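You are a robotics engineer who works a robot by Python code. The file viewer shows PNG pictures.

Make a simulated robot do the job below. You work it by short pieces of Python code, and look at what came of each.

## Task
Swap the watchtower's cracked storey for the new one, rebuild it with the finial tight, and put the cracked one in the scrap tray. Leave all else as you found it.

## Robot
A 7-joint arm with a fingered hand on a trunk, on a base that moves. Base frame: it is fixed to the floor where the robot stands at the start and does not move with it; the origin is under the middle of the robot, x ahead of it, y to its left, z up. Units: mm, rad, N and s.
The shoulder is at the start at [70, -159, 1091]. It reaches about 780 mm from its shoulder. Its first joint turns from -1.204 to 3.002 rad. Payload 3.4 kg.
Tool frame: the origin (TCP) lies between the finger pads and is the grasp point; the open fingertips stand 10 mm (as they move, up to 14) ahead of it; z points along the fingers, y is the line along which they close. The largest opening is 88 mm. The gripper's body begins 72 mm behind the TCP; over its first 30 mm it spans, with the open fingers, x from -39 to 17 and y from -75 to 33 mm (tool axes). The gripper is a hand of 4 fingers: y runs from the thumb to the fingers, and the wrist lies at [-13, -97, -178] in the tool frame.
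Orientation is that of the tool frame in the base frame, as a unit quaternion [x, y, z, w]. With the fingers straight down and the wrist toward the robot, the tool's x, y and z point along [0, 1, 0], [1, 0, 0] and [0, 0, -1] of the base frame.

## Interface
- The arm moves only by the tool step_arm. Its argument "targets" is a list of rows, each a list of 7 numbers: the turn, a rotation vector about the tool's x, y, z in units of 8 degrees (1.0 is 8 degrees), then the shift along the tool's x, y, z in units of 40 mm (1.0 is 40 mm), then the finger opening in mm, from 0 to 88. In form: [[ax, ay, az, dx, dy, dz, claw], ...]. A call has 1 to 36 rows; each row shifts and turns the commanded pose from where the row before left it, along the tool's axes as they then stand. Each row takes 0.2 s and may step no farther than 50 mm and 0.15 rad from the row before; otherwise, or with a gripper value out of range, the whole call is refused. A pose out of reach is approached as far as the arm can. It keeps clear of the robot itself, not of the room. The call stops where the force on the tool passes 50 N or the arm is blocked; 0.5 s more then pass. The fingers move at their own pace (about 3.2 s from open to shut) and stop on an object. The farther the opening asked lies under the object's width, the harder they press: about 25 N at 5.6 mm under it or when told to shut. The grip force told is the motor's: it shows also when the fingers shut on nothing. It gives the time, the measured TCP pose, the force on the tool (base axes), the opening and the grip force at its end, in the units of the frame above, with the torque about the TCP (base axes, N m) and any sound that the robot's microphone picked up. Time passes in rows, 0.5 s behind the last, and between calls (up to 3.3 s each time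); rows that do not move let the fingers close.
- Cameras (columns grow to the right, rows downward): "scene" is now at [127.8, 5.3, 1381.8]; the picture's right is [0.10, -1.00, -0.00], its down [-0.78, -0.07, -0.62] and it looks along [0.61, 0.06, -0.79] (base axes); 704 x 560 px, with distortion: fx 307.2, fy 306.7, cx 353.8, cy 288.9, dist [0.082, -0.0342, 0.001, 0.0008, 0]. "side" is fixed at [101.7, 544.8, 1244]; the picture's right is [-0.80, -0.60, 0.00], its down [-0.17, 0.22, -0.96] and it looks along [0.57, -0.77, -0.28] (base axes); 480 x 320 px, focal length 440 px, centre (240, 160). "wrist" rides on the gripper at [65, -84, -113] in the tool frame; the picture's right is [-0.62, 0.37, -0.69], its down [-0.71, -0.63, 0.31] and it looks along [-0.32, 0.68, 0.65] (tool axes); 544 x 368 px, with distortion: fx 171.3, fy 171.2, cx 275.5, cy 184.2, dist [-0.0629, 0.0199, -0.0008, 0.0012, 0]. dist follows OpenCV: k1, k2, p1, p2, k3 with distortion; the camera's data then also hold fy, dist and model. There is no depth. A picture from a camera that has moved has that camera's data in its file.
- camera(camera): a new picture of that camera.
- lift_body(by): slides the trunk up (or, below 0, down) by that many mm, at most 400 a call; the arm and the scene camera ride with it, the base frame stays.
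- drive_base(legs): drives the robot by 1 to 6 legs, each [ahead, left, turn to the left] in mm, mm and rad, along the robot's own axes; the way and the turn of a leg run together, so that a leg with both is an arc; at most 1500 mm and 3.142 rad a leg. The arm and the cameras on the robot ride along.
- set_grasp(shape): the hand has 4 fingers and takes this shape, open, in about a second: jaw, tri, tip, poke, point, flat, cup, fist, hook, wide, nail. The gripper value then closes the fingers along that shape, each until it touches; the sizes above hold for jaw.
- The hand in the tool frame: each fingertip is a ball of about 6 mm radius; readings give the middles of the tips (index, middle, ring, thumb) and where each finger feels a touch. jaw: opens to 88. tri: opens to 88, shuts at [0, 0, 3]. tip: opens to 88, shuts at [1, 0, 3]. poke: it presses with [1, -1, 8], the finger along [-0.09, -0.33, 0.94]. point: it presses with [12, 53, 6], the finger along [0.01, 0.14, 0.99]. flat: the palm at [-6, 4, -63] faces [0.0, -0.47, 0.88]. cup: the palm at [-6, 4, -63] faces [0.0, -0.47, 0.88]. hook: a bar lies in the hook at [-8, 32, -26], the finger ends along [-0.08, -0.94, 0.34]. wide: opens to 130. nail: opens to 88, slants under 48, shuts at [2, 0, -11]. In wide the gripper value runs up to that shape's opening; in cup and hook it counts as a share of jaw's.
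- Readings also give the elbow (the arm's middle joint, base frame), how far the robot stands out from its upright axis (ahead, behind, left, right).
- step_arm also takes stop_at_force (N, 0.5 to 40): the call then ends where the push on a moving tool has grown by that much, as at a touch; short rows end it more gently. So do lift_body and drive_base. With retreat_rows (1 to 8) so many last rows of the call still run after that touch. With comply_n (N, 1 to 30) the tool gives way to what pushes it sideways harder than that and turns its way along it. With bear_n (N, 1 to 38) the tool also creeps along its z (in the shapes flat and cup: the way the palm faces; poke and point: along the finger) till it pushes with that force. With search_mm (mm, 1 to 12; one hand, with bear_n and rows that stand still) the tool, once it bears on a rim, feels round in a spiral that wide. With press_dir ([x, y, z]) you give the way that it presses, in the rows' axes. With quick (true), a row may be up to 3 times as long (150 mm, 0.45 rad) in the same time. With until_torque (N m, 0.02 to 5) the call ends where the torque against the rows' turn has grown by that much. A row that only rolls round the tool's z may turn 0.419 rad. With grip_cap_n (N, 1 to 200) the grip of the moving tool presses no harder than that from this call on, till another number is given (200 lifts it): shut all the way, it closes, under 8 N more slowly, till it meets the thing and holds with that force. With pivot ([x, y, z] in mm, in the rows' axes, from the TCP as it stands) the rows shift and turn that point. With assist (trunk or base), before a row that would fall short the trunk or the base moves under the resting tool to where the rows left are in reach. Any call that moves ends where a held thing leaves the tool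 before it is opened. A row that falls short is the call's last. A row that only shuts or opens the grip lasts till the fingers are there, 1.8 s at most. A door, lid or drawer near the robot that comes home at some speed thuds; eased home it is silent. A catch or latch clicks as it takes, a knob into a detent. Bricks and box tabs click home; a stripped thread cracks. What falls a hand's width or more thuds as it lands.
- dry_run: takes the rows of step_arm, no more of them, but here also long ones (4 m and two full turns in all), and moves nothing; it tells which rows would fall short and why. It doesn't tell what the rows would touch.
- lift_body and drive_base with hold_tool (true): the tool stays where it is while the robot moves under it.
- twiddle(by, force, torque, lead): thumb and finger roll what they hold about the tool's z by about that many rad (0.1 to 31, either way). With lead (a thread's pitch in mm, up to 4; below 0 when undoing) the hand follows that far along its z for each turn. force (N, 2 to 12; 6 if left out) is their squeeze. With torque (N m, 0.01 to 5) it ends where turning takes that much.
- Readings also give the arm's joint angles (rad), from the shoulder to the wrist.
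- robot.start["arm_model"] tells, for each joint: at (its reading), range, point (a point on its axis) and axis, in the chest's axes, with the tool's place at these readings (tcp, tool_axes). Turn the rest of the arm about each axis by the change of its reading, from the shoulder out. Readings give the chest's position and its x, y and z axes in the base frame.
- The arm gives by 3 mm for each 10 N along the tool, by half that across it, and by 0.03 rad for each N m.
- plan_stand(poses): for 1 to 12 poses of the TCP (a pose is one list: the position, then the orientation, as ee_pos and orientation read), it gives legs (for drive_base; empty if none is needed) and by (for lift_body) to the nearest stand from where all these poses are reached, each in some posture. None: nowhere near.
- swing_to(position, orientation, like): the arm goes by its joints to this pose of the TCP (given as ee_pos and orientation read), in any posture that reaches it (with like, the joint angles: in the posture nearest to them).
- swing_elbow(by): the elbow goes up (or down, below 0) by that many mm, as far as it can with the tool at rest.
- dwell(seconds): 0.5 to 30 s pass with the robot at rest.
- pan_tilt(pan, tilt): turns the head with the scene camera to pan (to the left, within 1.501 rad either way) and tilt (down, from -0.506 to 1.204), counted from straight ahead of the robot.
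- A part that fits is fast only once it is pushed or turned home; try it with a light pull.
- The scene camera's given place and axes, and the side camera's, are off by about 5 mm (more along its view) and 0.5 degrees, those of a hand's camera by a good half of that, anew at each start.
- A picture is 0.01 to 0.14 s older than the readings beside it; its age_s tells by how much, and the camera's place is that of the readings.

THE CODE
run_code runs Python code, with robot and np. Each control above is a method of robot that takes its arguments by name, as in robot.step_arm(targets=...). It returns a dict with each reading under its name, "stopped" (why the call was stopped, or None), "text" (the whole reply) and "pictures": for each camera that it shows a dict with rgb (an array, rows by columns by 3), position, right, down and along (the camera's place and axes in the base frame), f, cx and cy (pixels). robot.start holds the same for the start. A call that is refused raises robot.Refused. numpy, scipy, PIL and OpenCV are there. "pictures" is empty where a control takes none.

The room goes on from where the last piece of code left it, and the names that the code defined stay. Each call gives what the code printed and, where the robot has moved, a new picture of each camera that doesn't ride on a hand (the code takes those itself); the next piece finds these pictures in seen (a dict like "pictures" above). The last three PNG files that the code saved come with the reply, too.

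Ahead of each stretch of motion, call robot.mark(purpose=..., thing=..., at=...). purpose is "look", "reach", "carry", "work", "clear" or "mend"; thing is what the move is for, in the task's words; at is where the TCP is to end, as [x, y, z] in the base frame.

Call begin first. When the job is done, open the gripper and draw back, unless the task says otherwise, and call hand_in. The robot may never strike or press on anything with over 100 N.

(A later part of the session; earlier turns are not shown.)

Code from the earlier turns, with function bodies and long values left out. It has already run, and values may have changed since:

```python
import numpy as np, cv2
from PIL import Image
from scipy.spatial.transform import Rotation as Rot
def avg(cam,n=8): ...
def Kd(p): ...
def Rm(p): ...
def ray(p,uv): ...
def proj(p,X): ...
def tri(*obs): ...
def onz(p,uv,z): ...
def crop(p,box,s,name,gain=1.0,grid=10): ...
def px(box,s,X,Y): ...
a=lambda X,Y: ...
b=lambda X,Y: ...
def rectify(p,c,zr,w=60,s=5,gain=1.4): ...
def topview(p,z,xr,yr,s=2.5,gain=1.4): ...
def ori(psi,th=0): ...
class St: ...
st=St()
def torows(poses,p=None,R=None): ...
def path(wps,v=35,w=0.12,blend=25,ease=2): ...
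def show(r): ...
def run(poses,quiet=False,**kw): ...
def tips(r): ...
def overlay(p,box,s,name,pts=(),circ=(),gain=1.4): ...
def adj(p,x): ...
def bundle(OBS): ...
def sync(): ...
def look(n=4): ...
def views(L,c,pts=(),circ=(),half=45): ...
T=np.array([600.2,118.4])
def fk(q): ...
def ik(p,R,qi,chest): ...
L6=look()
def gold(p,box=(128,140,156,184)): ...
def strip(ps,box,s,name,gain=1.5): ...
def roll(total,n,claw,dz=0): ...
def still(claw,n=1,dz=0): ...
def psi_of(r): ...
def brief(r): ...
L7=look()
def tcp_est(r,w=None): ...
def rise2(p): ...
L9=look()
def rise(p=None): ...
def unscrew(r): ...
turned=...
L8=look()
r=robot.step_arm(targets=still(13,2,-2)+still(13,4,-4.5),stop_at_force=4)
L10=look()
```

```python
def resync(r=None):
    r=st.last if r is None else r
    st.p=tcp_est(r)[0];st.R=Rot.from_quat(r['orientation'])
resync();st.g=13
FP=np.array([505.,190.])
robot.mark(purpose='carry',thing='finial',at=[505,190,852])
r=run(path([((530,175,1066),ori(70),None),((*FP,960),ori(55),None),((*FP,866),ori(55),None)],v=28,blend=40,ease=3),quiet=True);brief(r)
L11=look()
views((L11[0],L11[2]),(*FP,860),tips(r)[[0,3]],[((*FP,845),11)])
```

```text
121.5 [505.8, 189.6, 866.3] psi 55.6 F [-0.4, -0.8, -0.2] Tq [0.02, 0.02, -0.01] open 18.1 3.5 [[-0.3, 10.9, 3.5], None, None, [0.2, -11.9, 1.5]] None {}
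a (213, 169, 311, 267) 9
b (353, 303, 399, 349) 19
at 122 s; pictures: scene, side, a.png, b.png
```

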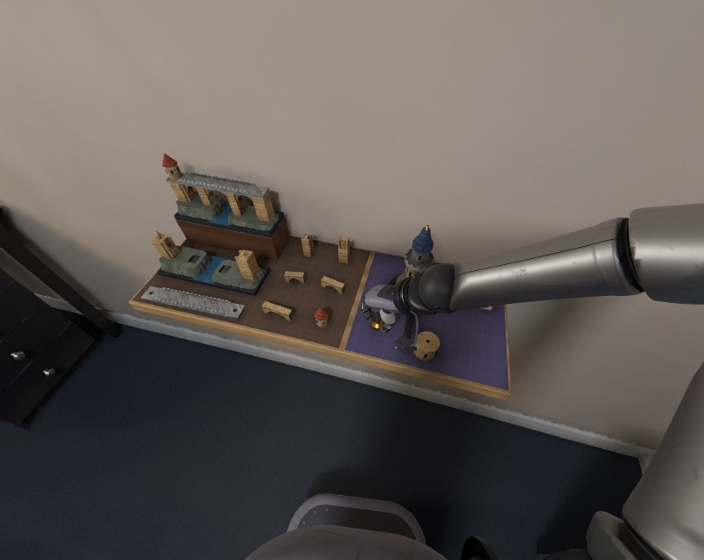

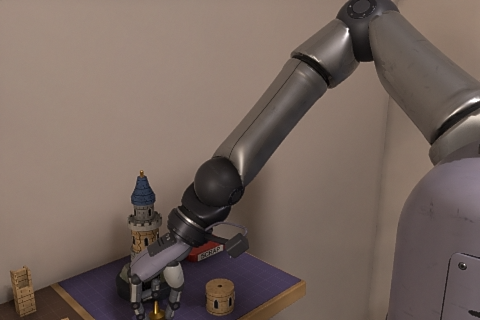

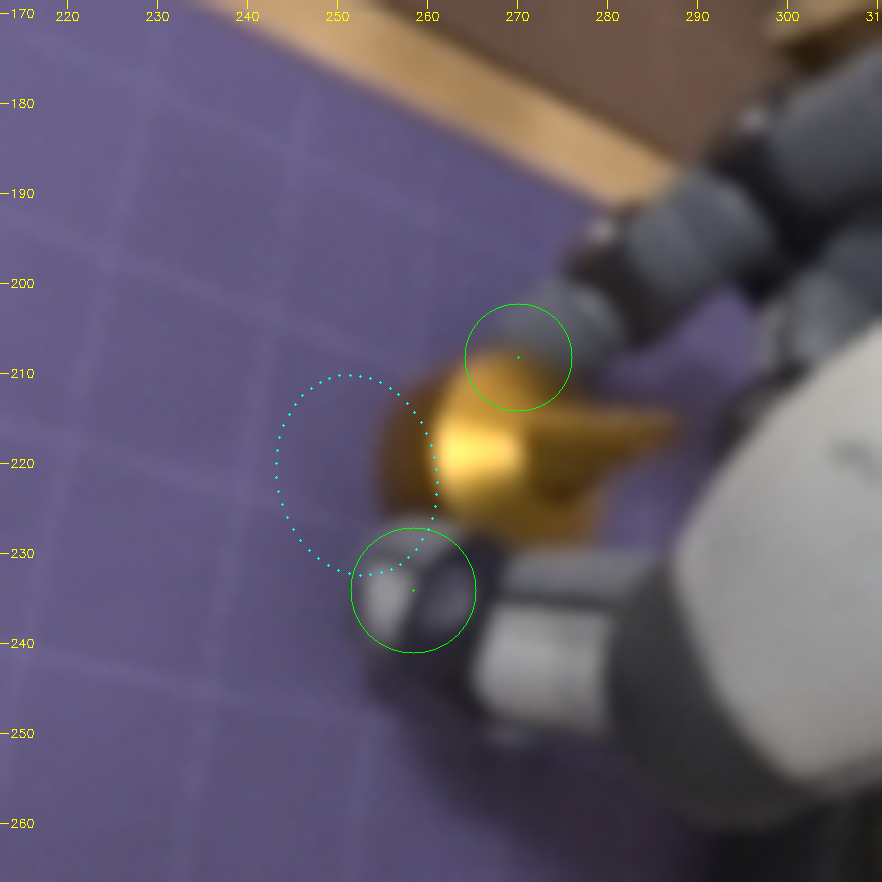

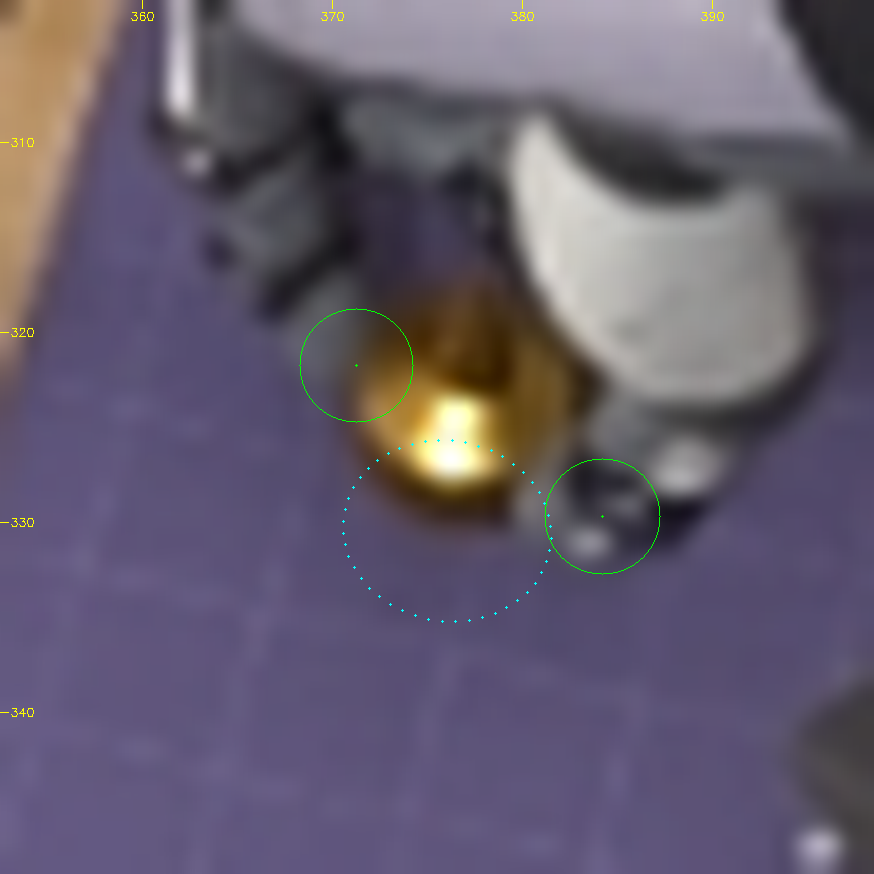

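```python
r=robot.step_arm(targets=still(13,2,4)+still(13,7,2),stop_at_force=2.5);brief(r)
rF=r;print(tcp_est(r))
if r['stopped']:
    robot.mark(purpose='clear',thing='finial',at=[505,190,900])
    r=robot.step_arm(targets=still(34,1));brief(r)
L12=look();r12=r
views((L12[0],L12[2]),(*FP,860),tips(r)[[0,3]],[((*FP,845),11)])
```

```text
123.5 [504.8, 190.3, 851.6] psi 55.2 F [0.3, 0.8, 0.5] Tq [-0.02, 0.03, 0.03] open 20.1 4.3 [[-1.9, 11.1, 2.7], None, None, [0.3, -12.4, 1.8]] stopped in row 8: the force on the tool changed by as much as was asked; the commanded pose now lies on the row's line, as far along as the tool got {}
(array([504.91, 189.77, 852.42]), array([505.01, 189.25, 853.23]))
125.2 [505.0, 188.7, 851.4] psi 55.2 F [-0.03, -0.02, 0.58] Tq [0.02, 0.02, -0.01] open 30.5 0.1 None None {}
a (220, 164, 324, 268) 8
b (353, 303, 399, 349) 19
at 125 s; pictures: scene, side, a.png, b.png
```

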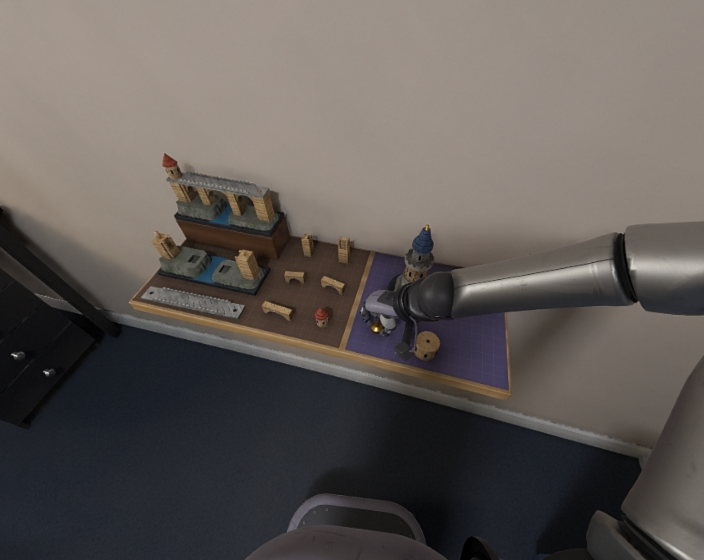

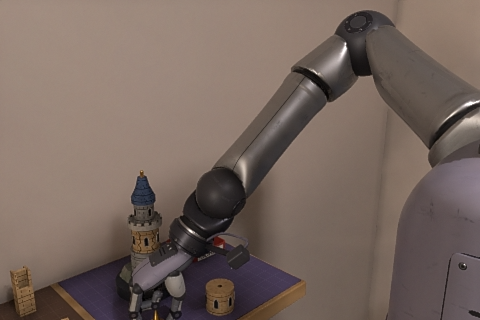

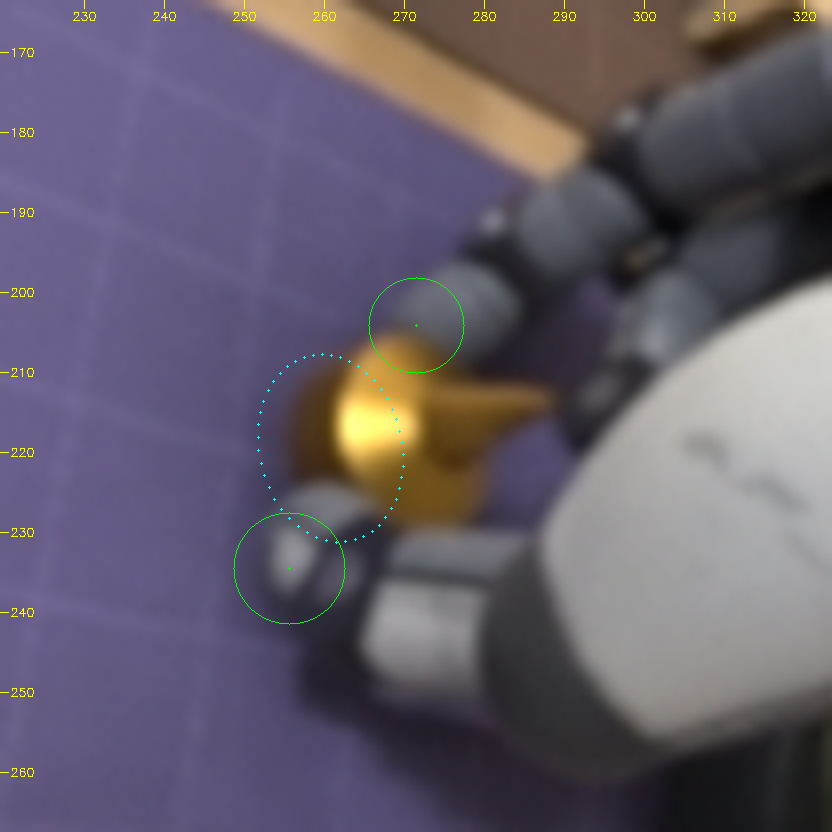

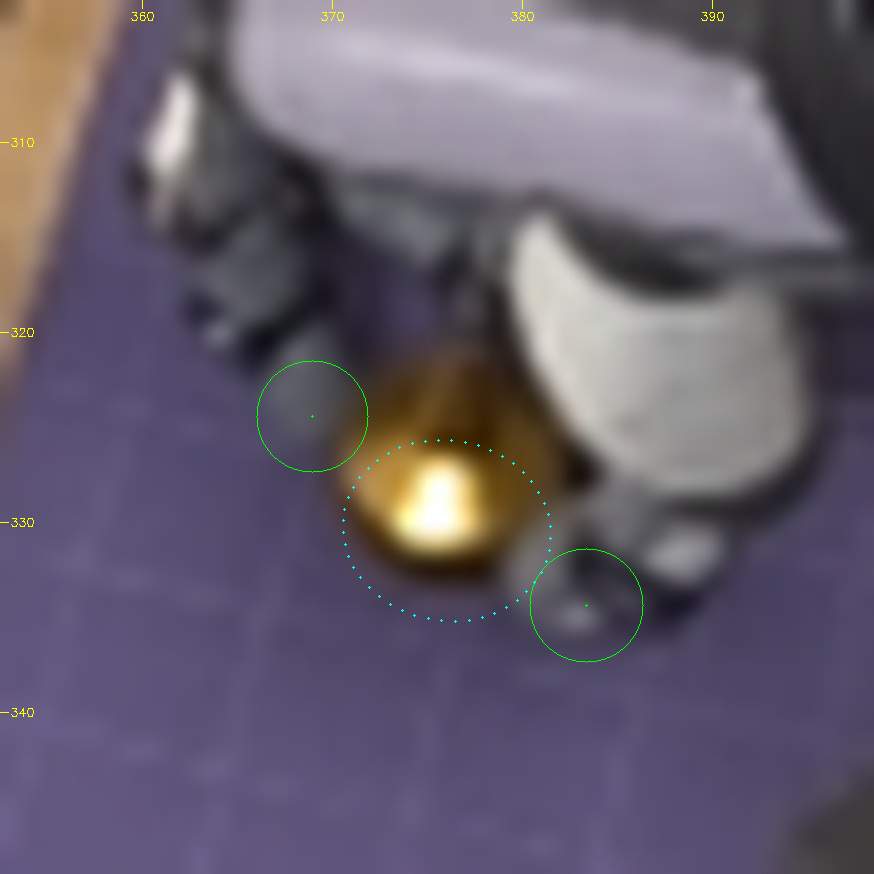

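```python
resync();st.g=34
r=run([(st.p+[0,0,2],st.R,36),(st.p+[0,0,6],st.R,38),(st.p+[0,0,15],st.R,40),(st.p+[0,0,30],st.R,46),(st.p+[0,0,42],st.R,52)],quiet=True);brief(r)
L13=look();r13=r
views((L13[0],),(*FP,860),tips(r)[[0,3]],[((*FP,845),11)])
Image.open('a.png').save('fin.png')
robot.mark(purpose='reach',thing='roof',at=[600.6,119.3,1000])
r=run(path([((515,183,1050),ori(50),70),((592,125,1085),ori(45),80),((600.6,119.3,1066),ori(45),80)],v=38,blend=45),quiet=True);brief(r)
r=robot.set_grasp(shape='tri');brief(r);print(r['fingertips'])
L14=look();r14=r
Image.fromarray(np.hstack([rectify(L14[1],T,(890,1120),65,4),rectify(L14[2],T,(890,1120),65,4)])).save('b.png')
overlay(L14[0],(170,130,370,300),5,'c.png',tips(r),[((*T,1034),7),((*T,997),18.5)])
```

```text
127.3 [504.9, 186.9, 894.3] psi 55.2 F [0.1, 0.0, -0.3] Tq [0.0, -0.02, 0.03] open 50.4 0.0 None None {}
a (201, 178, 289, 266) 10
129.9 [599.4, 118.7, 1065.7] psi 45.0 F [-0.1, -0.4, 0.1] Tq [-0.03, -0.03, -0.03] open 79.9 0.0 None None {}
130.8 [599.9, 118.7, 1065.3] psi 45.0 F [0.7, 0.6, 0.4] Tq [-0.03, 0.0, 0.0] open 80.3 0.1 None None {}
[[7.3, 48.6, 2.4], [-8.0, 43.7, 4.5], [-20.8, -6.0, -47.2], [0.0, -50.7, 1.2]]
at 131 s; pictures: scene, side, fin.png, b.png, c.png
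```

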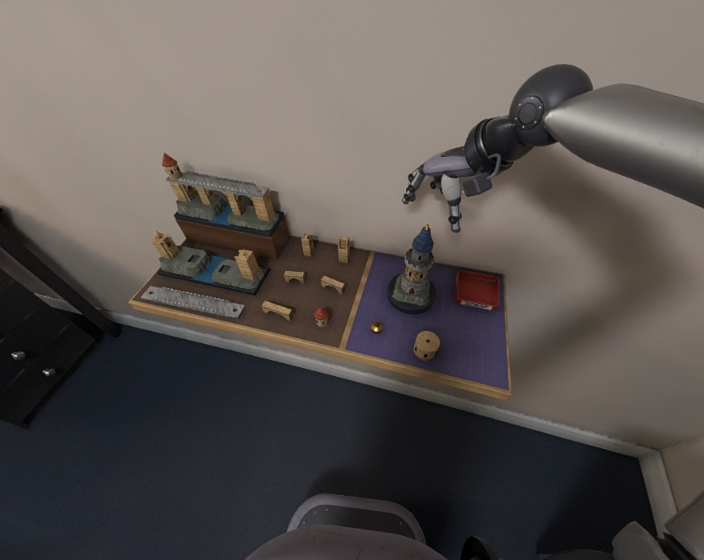

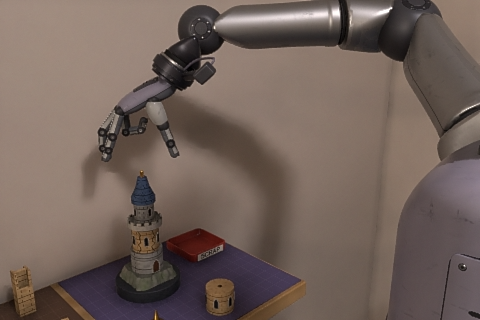

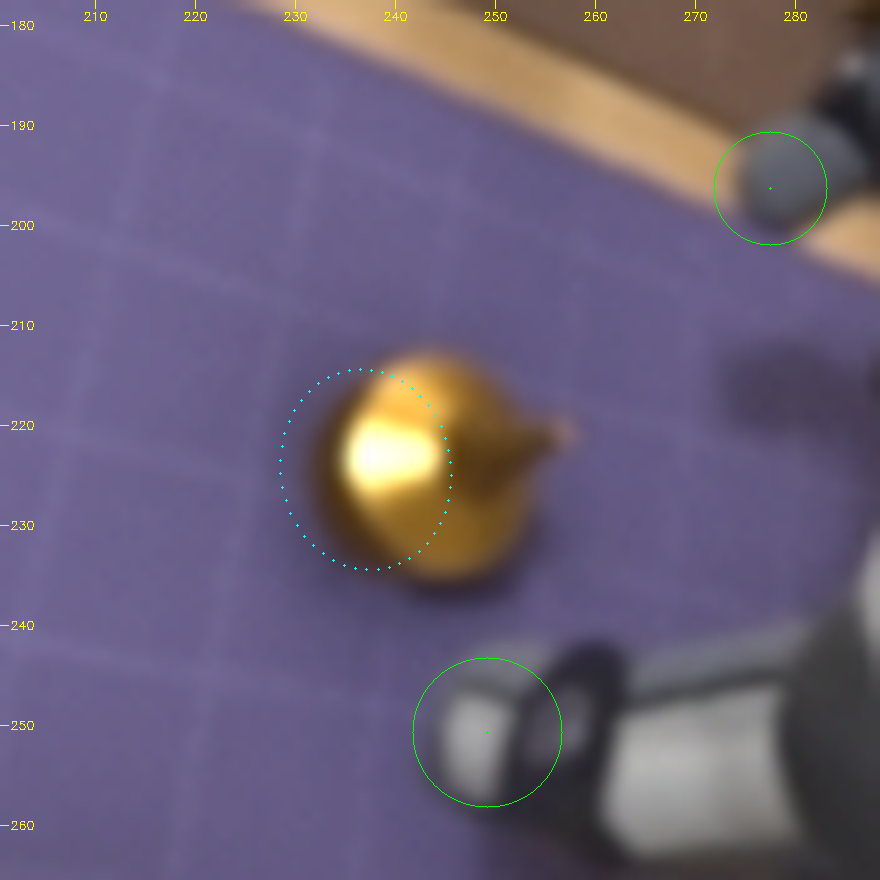

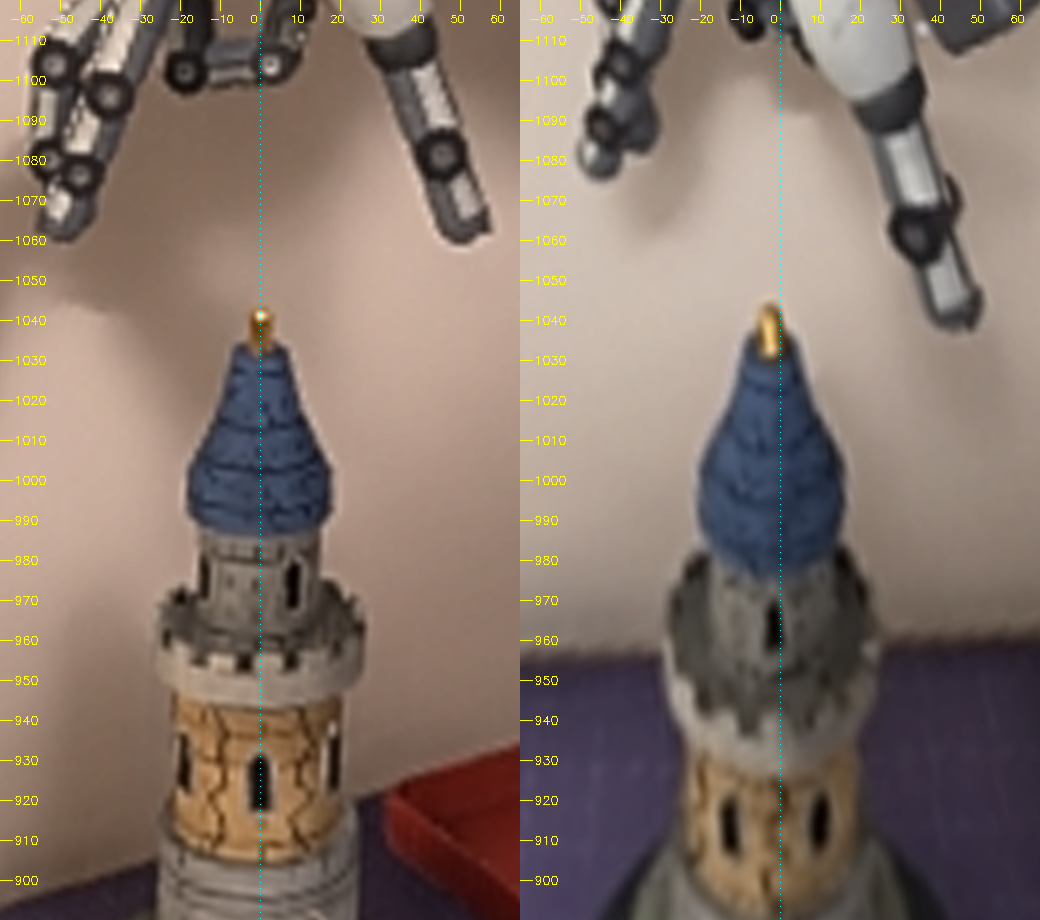

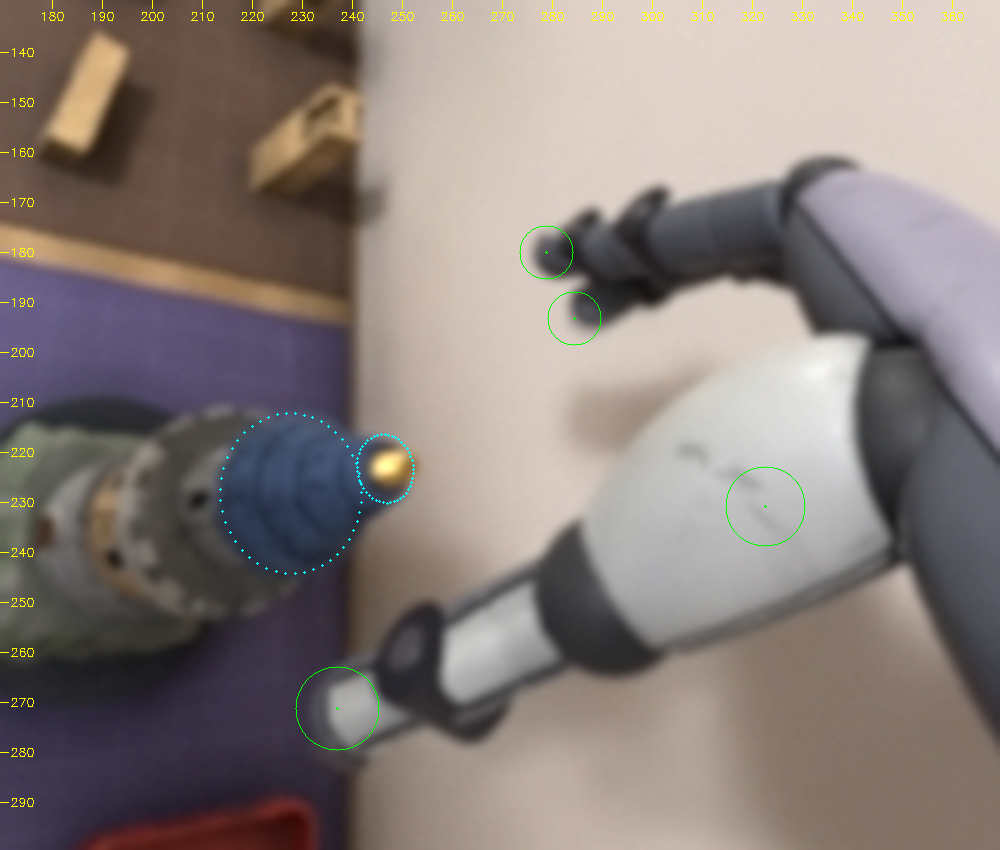

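```python
st.g=80
TC=np.array([600.6,119.1])
r=run(path([((*TC,1030),None,58),((*TC,999),None,48)],v=14),quiet=True);brief(r);print(r['fingertips'],tcp_est(r))
L15=look();r15=r
r=robot.step_arm(targets=still(27,1)+still(27,2),grip_cap_n=8);brief(r);print(r['fingertips'],tcp_est(r));st.g=27
L16=look();r16=r
views(L16,(*T,1010),tips(r)[[0,1,3]],[((*T,1034),7),((*T,997),18.5)],half=55)
```

```text
133.0 [600.0, 118.4, 997.7] psi 45.0 F [0.0, -0.1, 0.5] Tq [-0.03, -0.03, 0.0] open 48.7 0.0 None None {}
[[7.6, 30.0, 3.0], [-7.4, 29.9, 2.6], [-20.8, -6.0, -47.2], [-0.2, -31.2, 2.6]] (array([600.09, 118.76, 998.12]), array([600.19, 119.12, 998.54]))
134.9 [600.4, 118.5, 997.7] psi 45.0 F [0.29, 0.01, 0.06] Tq [-0.02, 0.03, -0.03] open 30.1 5.4 [[5.5, 16.8, 3.0], [-5.4, 15.3, 3.5], None, [0.5, -17.7, 3.4]] None {}
[[7.4, 20.6, 3.8], [-8.1, 19.9, 2.9], [-21.5, -5.9, -51.9], [-0.2, -23.5, 3.1]] (array([600.44, 118.91, 998.12]), array([600.48, 119.32, 998.54]))
a (211, 151, 339, 279) 7
b (105, 153, 179, 227) 12
c (392, 207, 456, 271) 14
at 135 s; pictures: scene, side, a.png, b.png, c.png
```

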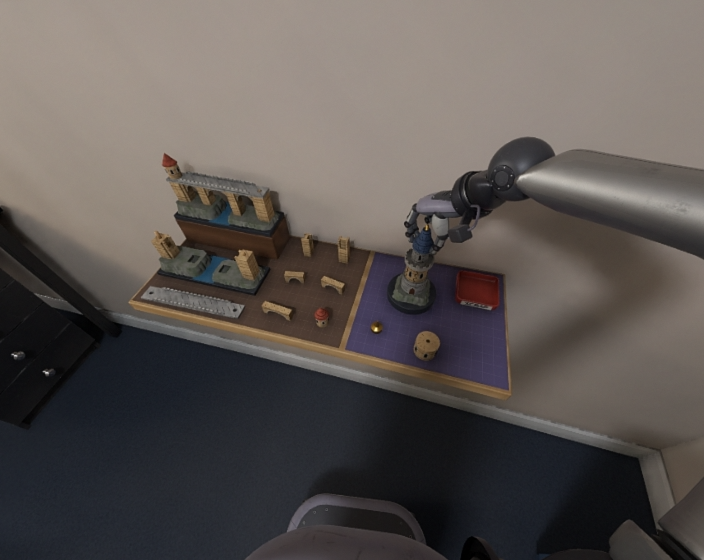

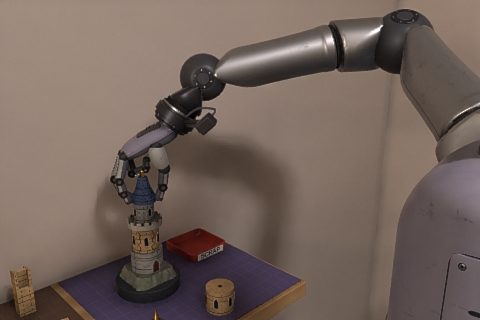

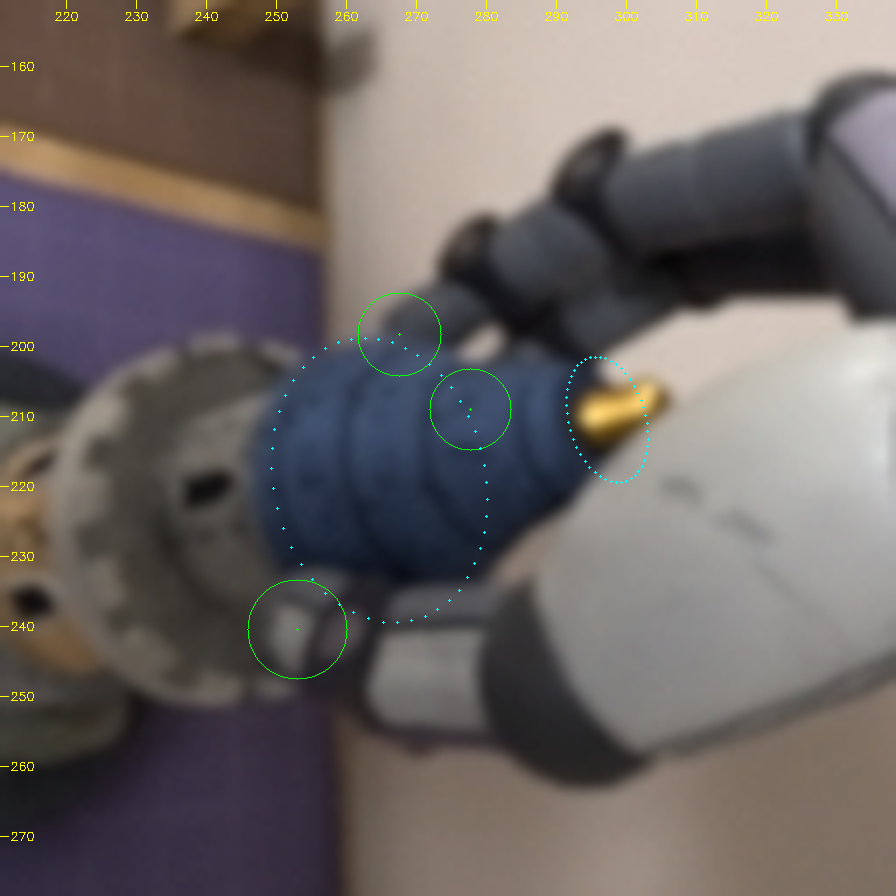

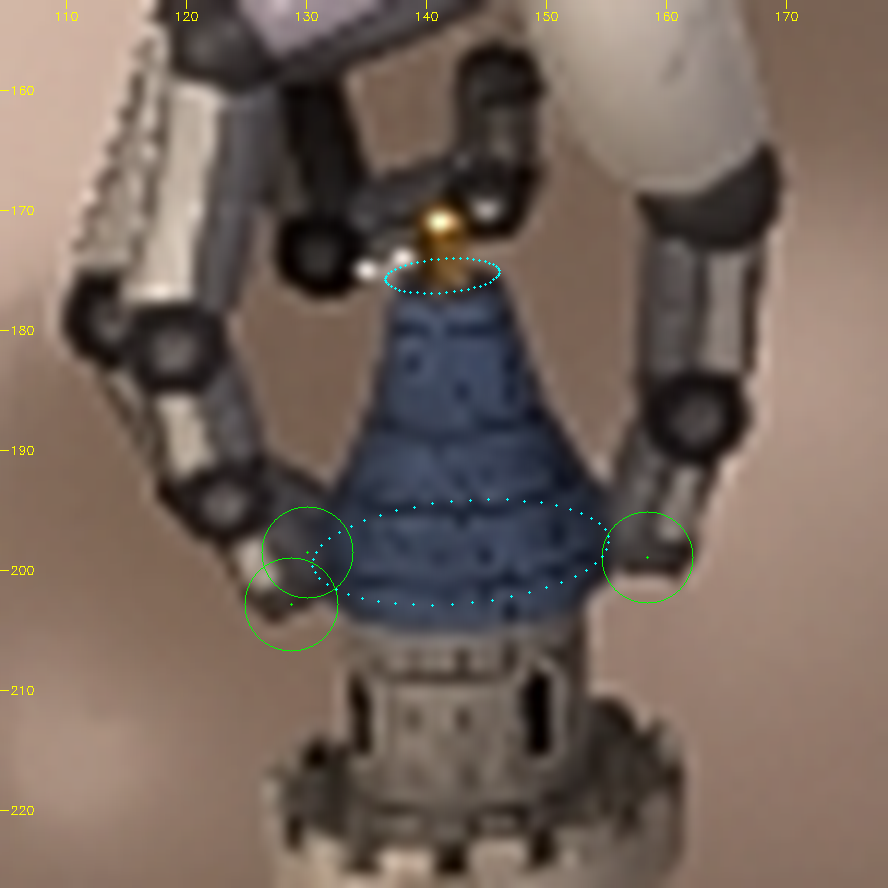

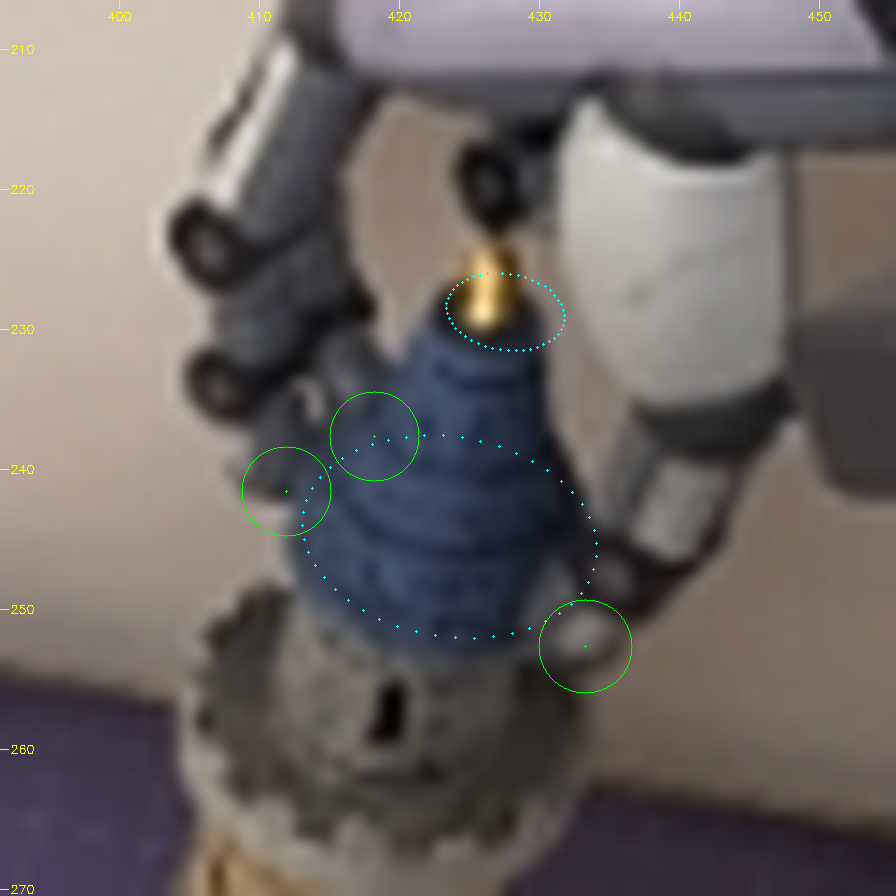

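```python
RP=np.array([458.,0.])
robot.mark(purpose='carry',thing='roof',at=[458,0,853])
r=robot.step_arm(targets=still(27,2,-3)+still(27,11,-5),stop_at_force=5);brief(r);print(tcp_est(r))
L17=look();r17=r
views(L17,(*T,1045),tips(r)[[0,1,3]],[((*T,1034+61),7),((*T,997+61),18.5)],half=70)
```

```text
138.0 [599.8, 118.0, 1059.0] psi 45.0 F [-0.8, 0.7, -0.3] Tq [-0.01, 0.03, -0.01] open 30.1 5.8 [[6.5, 16.8, 3.3], [-5.3, 16.3, 3.7], None, [1.4, -18.6, 2.8]] None {}
(array([ 600.09,  118.11, 1058.72]), array([ 600.39,  118.22, 1058.44]))
a (183, 145, 331, 293) 6
b (93, 121, 187, 215) 9
c (386, 181, 470, 265) 10
at 138 s; pictures: scene, side, a.png, b.png, c.png
```

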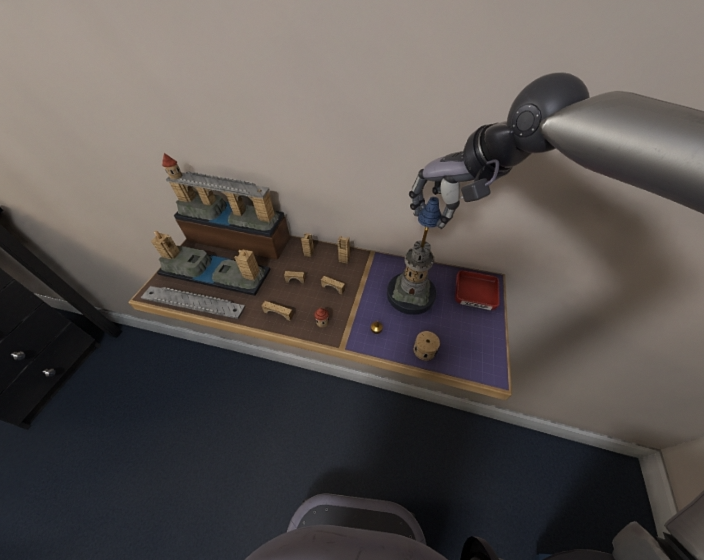

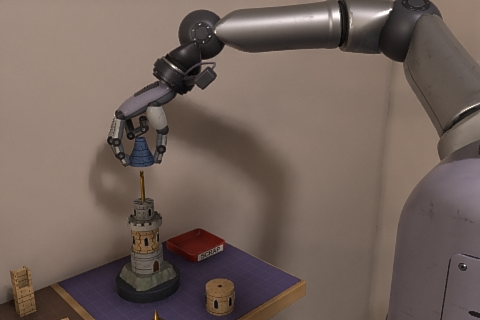

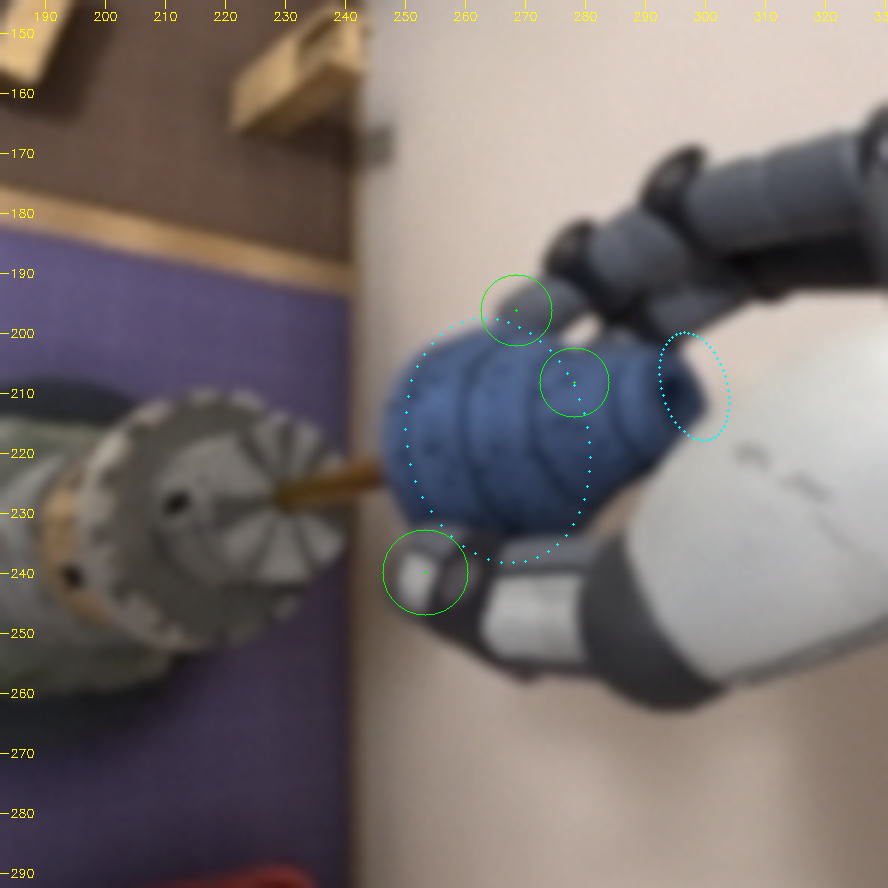

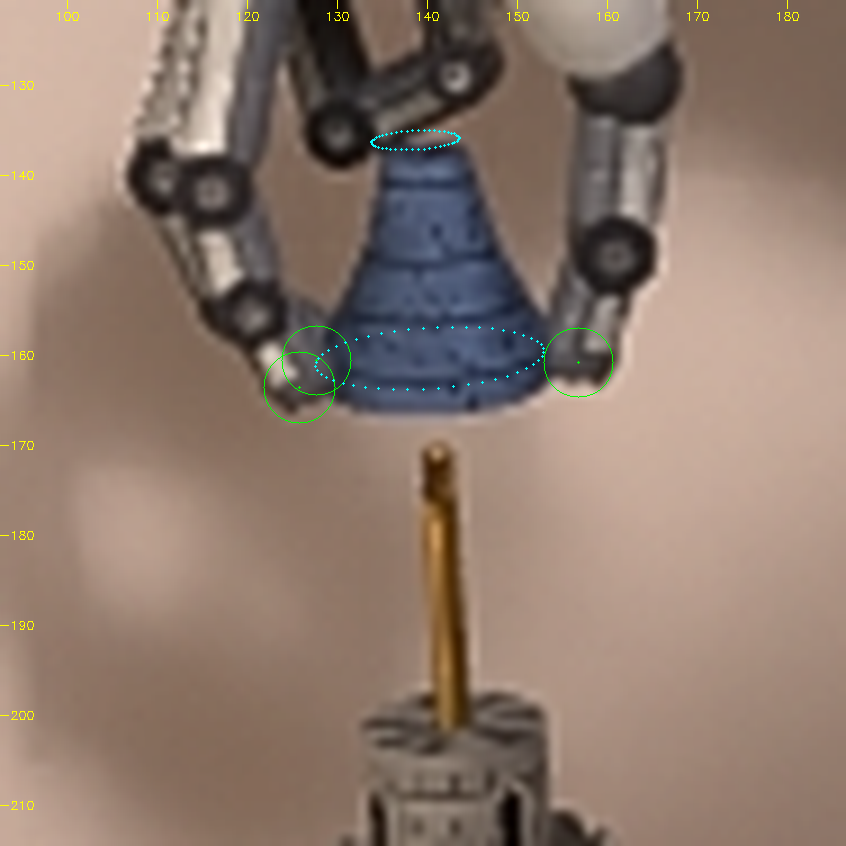

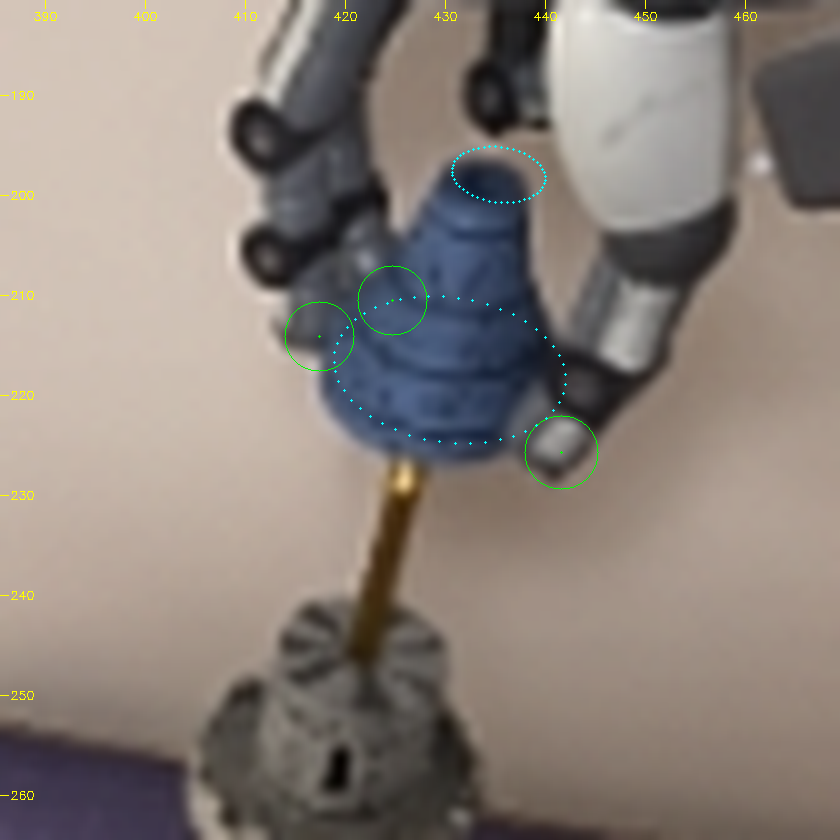

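```python
resync();st.R=ori(45)
r=run(path([((560,85,1064),None,None),((*RP,975),ori(45),None),((*RP,864),ori(45),None)],v=30,blend=40,ease=3),quiet=True);brief(r)
r=robot.step_arm(targets=still(27,2,3)+still(27,6,1.5),stop_at_force=2.5);brief(r);rR=r;pR=tcp_est(r)[0];print(pR)
L18=look()
views(L18,(*RP,865),tips(r)[[0,1,3]],[((*RP,846),16)],half=55)
```

```text
141.9 [460.0, -0.0, 866.1] psi 45.0 F [0.0, -0.2, -0.4] Tq [-0.04, -0.02, 0.01] open 30.1 5.7 [[6.2, 17.5, 2.9], [-5.9, 16.7, 3.5], None, [0.7, -19.0, 3.4]] None {}
143.8 [458.5, 1.2, 852.7] psi 45.0 F [0.7, -0.2, 1.1] Tq [-0.02, 0.05, -0.02] open 30.1 5.7 [[5.6, 17.1, 2.9], [-6.3, 15.7, 3.4], None, [0.8, -19.8, 4.9]] None {}
[458.84   0.91 852.52]
a (210, 151, 340, 281) 6
b (228, 236, 296, 304) 13
c (450, 326, 510, 386) 15
at 144 s; pictures: scene, side, a.png, b.png, c.png
```

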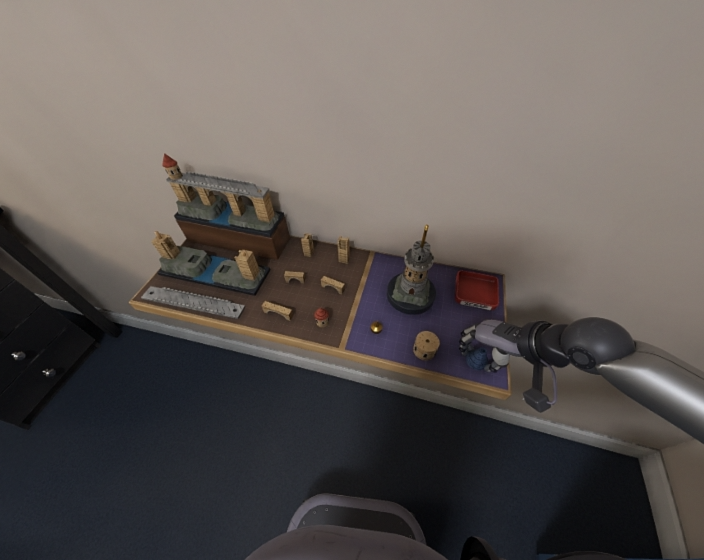

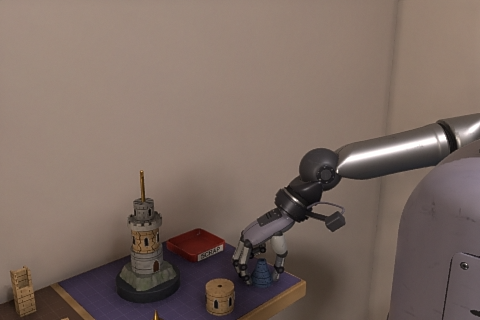

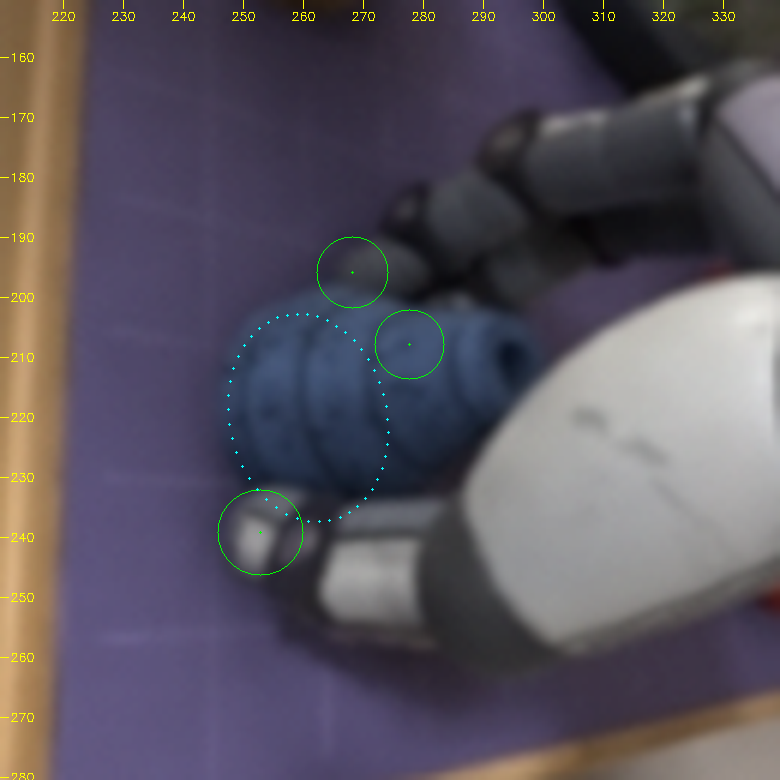

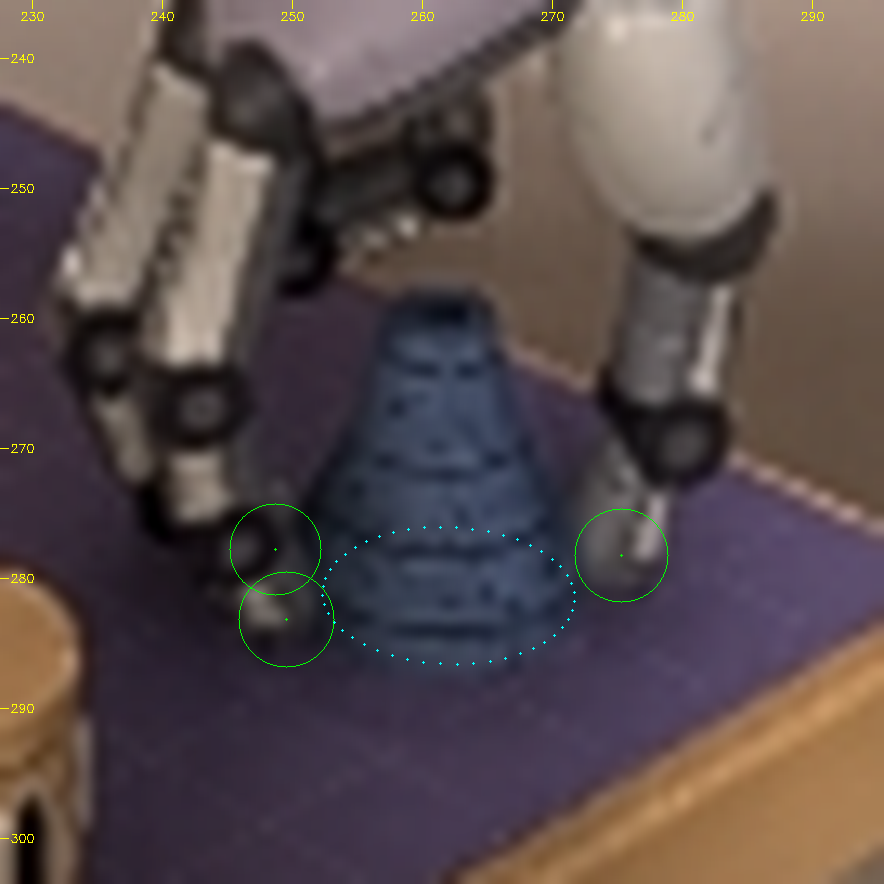

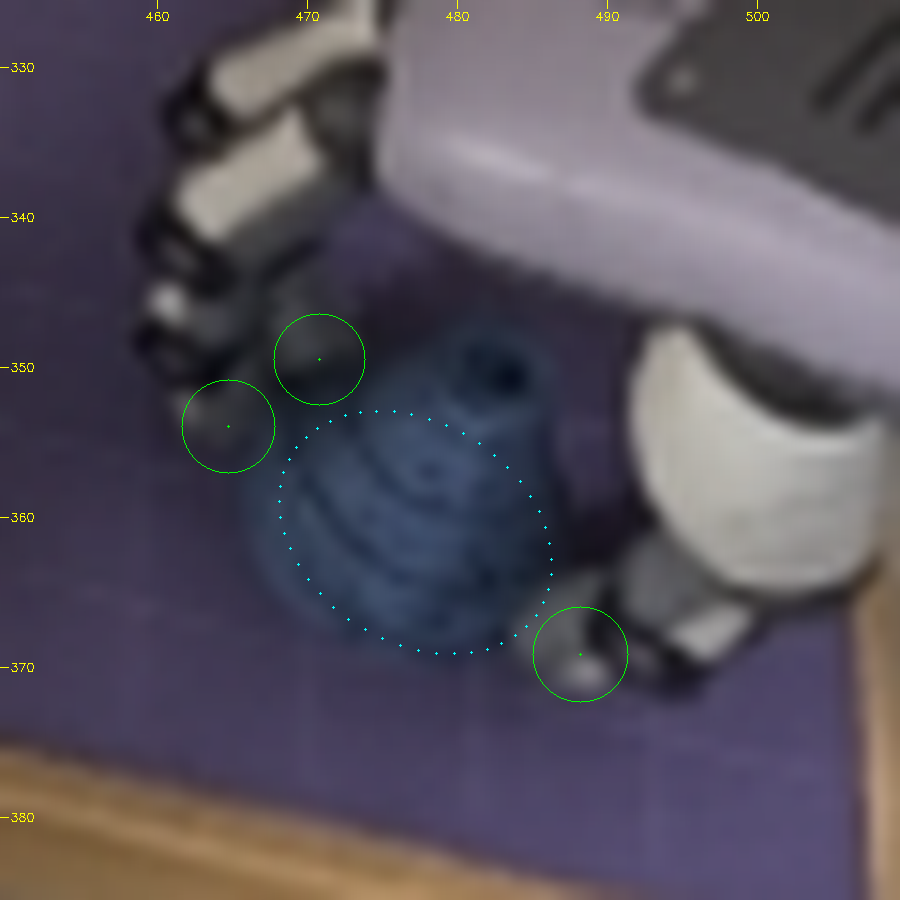

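```python
robot.mark(purpose='clear',thing='roof',at=[458,0,910])
st.p=pR.copy()
r=run([(st.p,st.R,38),(st.p+[0,0,1],st.R,48)],quiet=True);brief(r)
L19=look();r19=r;pR2=tcp_est(r,L19[0])[0]
views((L19[0],),(*RP,865),tips(r)[[0,1,3]],[((*RP,846),16)],half=55);Image.open('a.png').save('roofdown.jpg')
robot.mark(purpose='reach',thing='top storey with gallery',at=[600.6,119.1,986.5])
r=run(path([((*pR[:2],935),None,54),((540,70,1060),ori(40),54),((*TC,1072),ori(37),52),((*TC,1030),ori(37),48)],v=32,blend=30,ease=3),quiet=True);brief(r)
resync();st.R=ori(37);print(st.p)
r=run(path([((*TC,986.5),None,43)],v=12),quiet=True);brief(r);print(tcp_est(r))
L20=look();r20=r
views(L20,(*T,1000),tips(r)[[0,1,3]],[((*T,991),15.5)],half=65)
```

```text
145.5 [458.9, 1.3, 852.6] psi 45.0 F [-0.4, -0.5, 0.1] Tq [0.0, 0.01, -0.02] open 49.4 8.2 None None {}
a (210, 151, 340, 281) 6
149.2 [601.4, 118.8, 1027.3] psi 37.0 F [0.9, -0.6, -0.7] Tq [-0.01, 0.02, 0.03] open 47.0 0.1 None None {}
[ 601.55  119.11 1027.43]
150.9 [601.4, 118.8, 987.5] psi 37.0 F [0.7, 0.2, -0.6] Tq [0.02, 0.0, 0.0] open 43.2 0.1 None None {}
(array([602.05, 118.16, 987.48]), array([602.71, 117.53, 987.46]))
a (197, 137, 351, 291) 5
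b (99, 153, 185, 239) 10
c (386, 206, 460, 280) 12
at 151 s; pictures: scene, side, a.png, b.png, c.png
```

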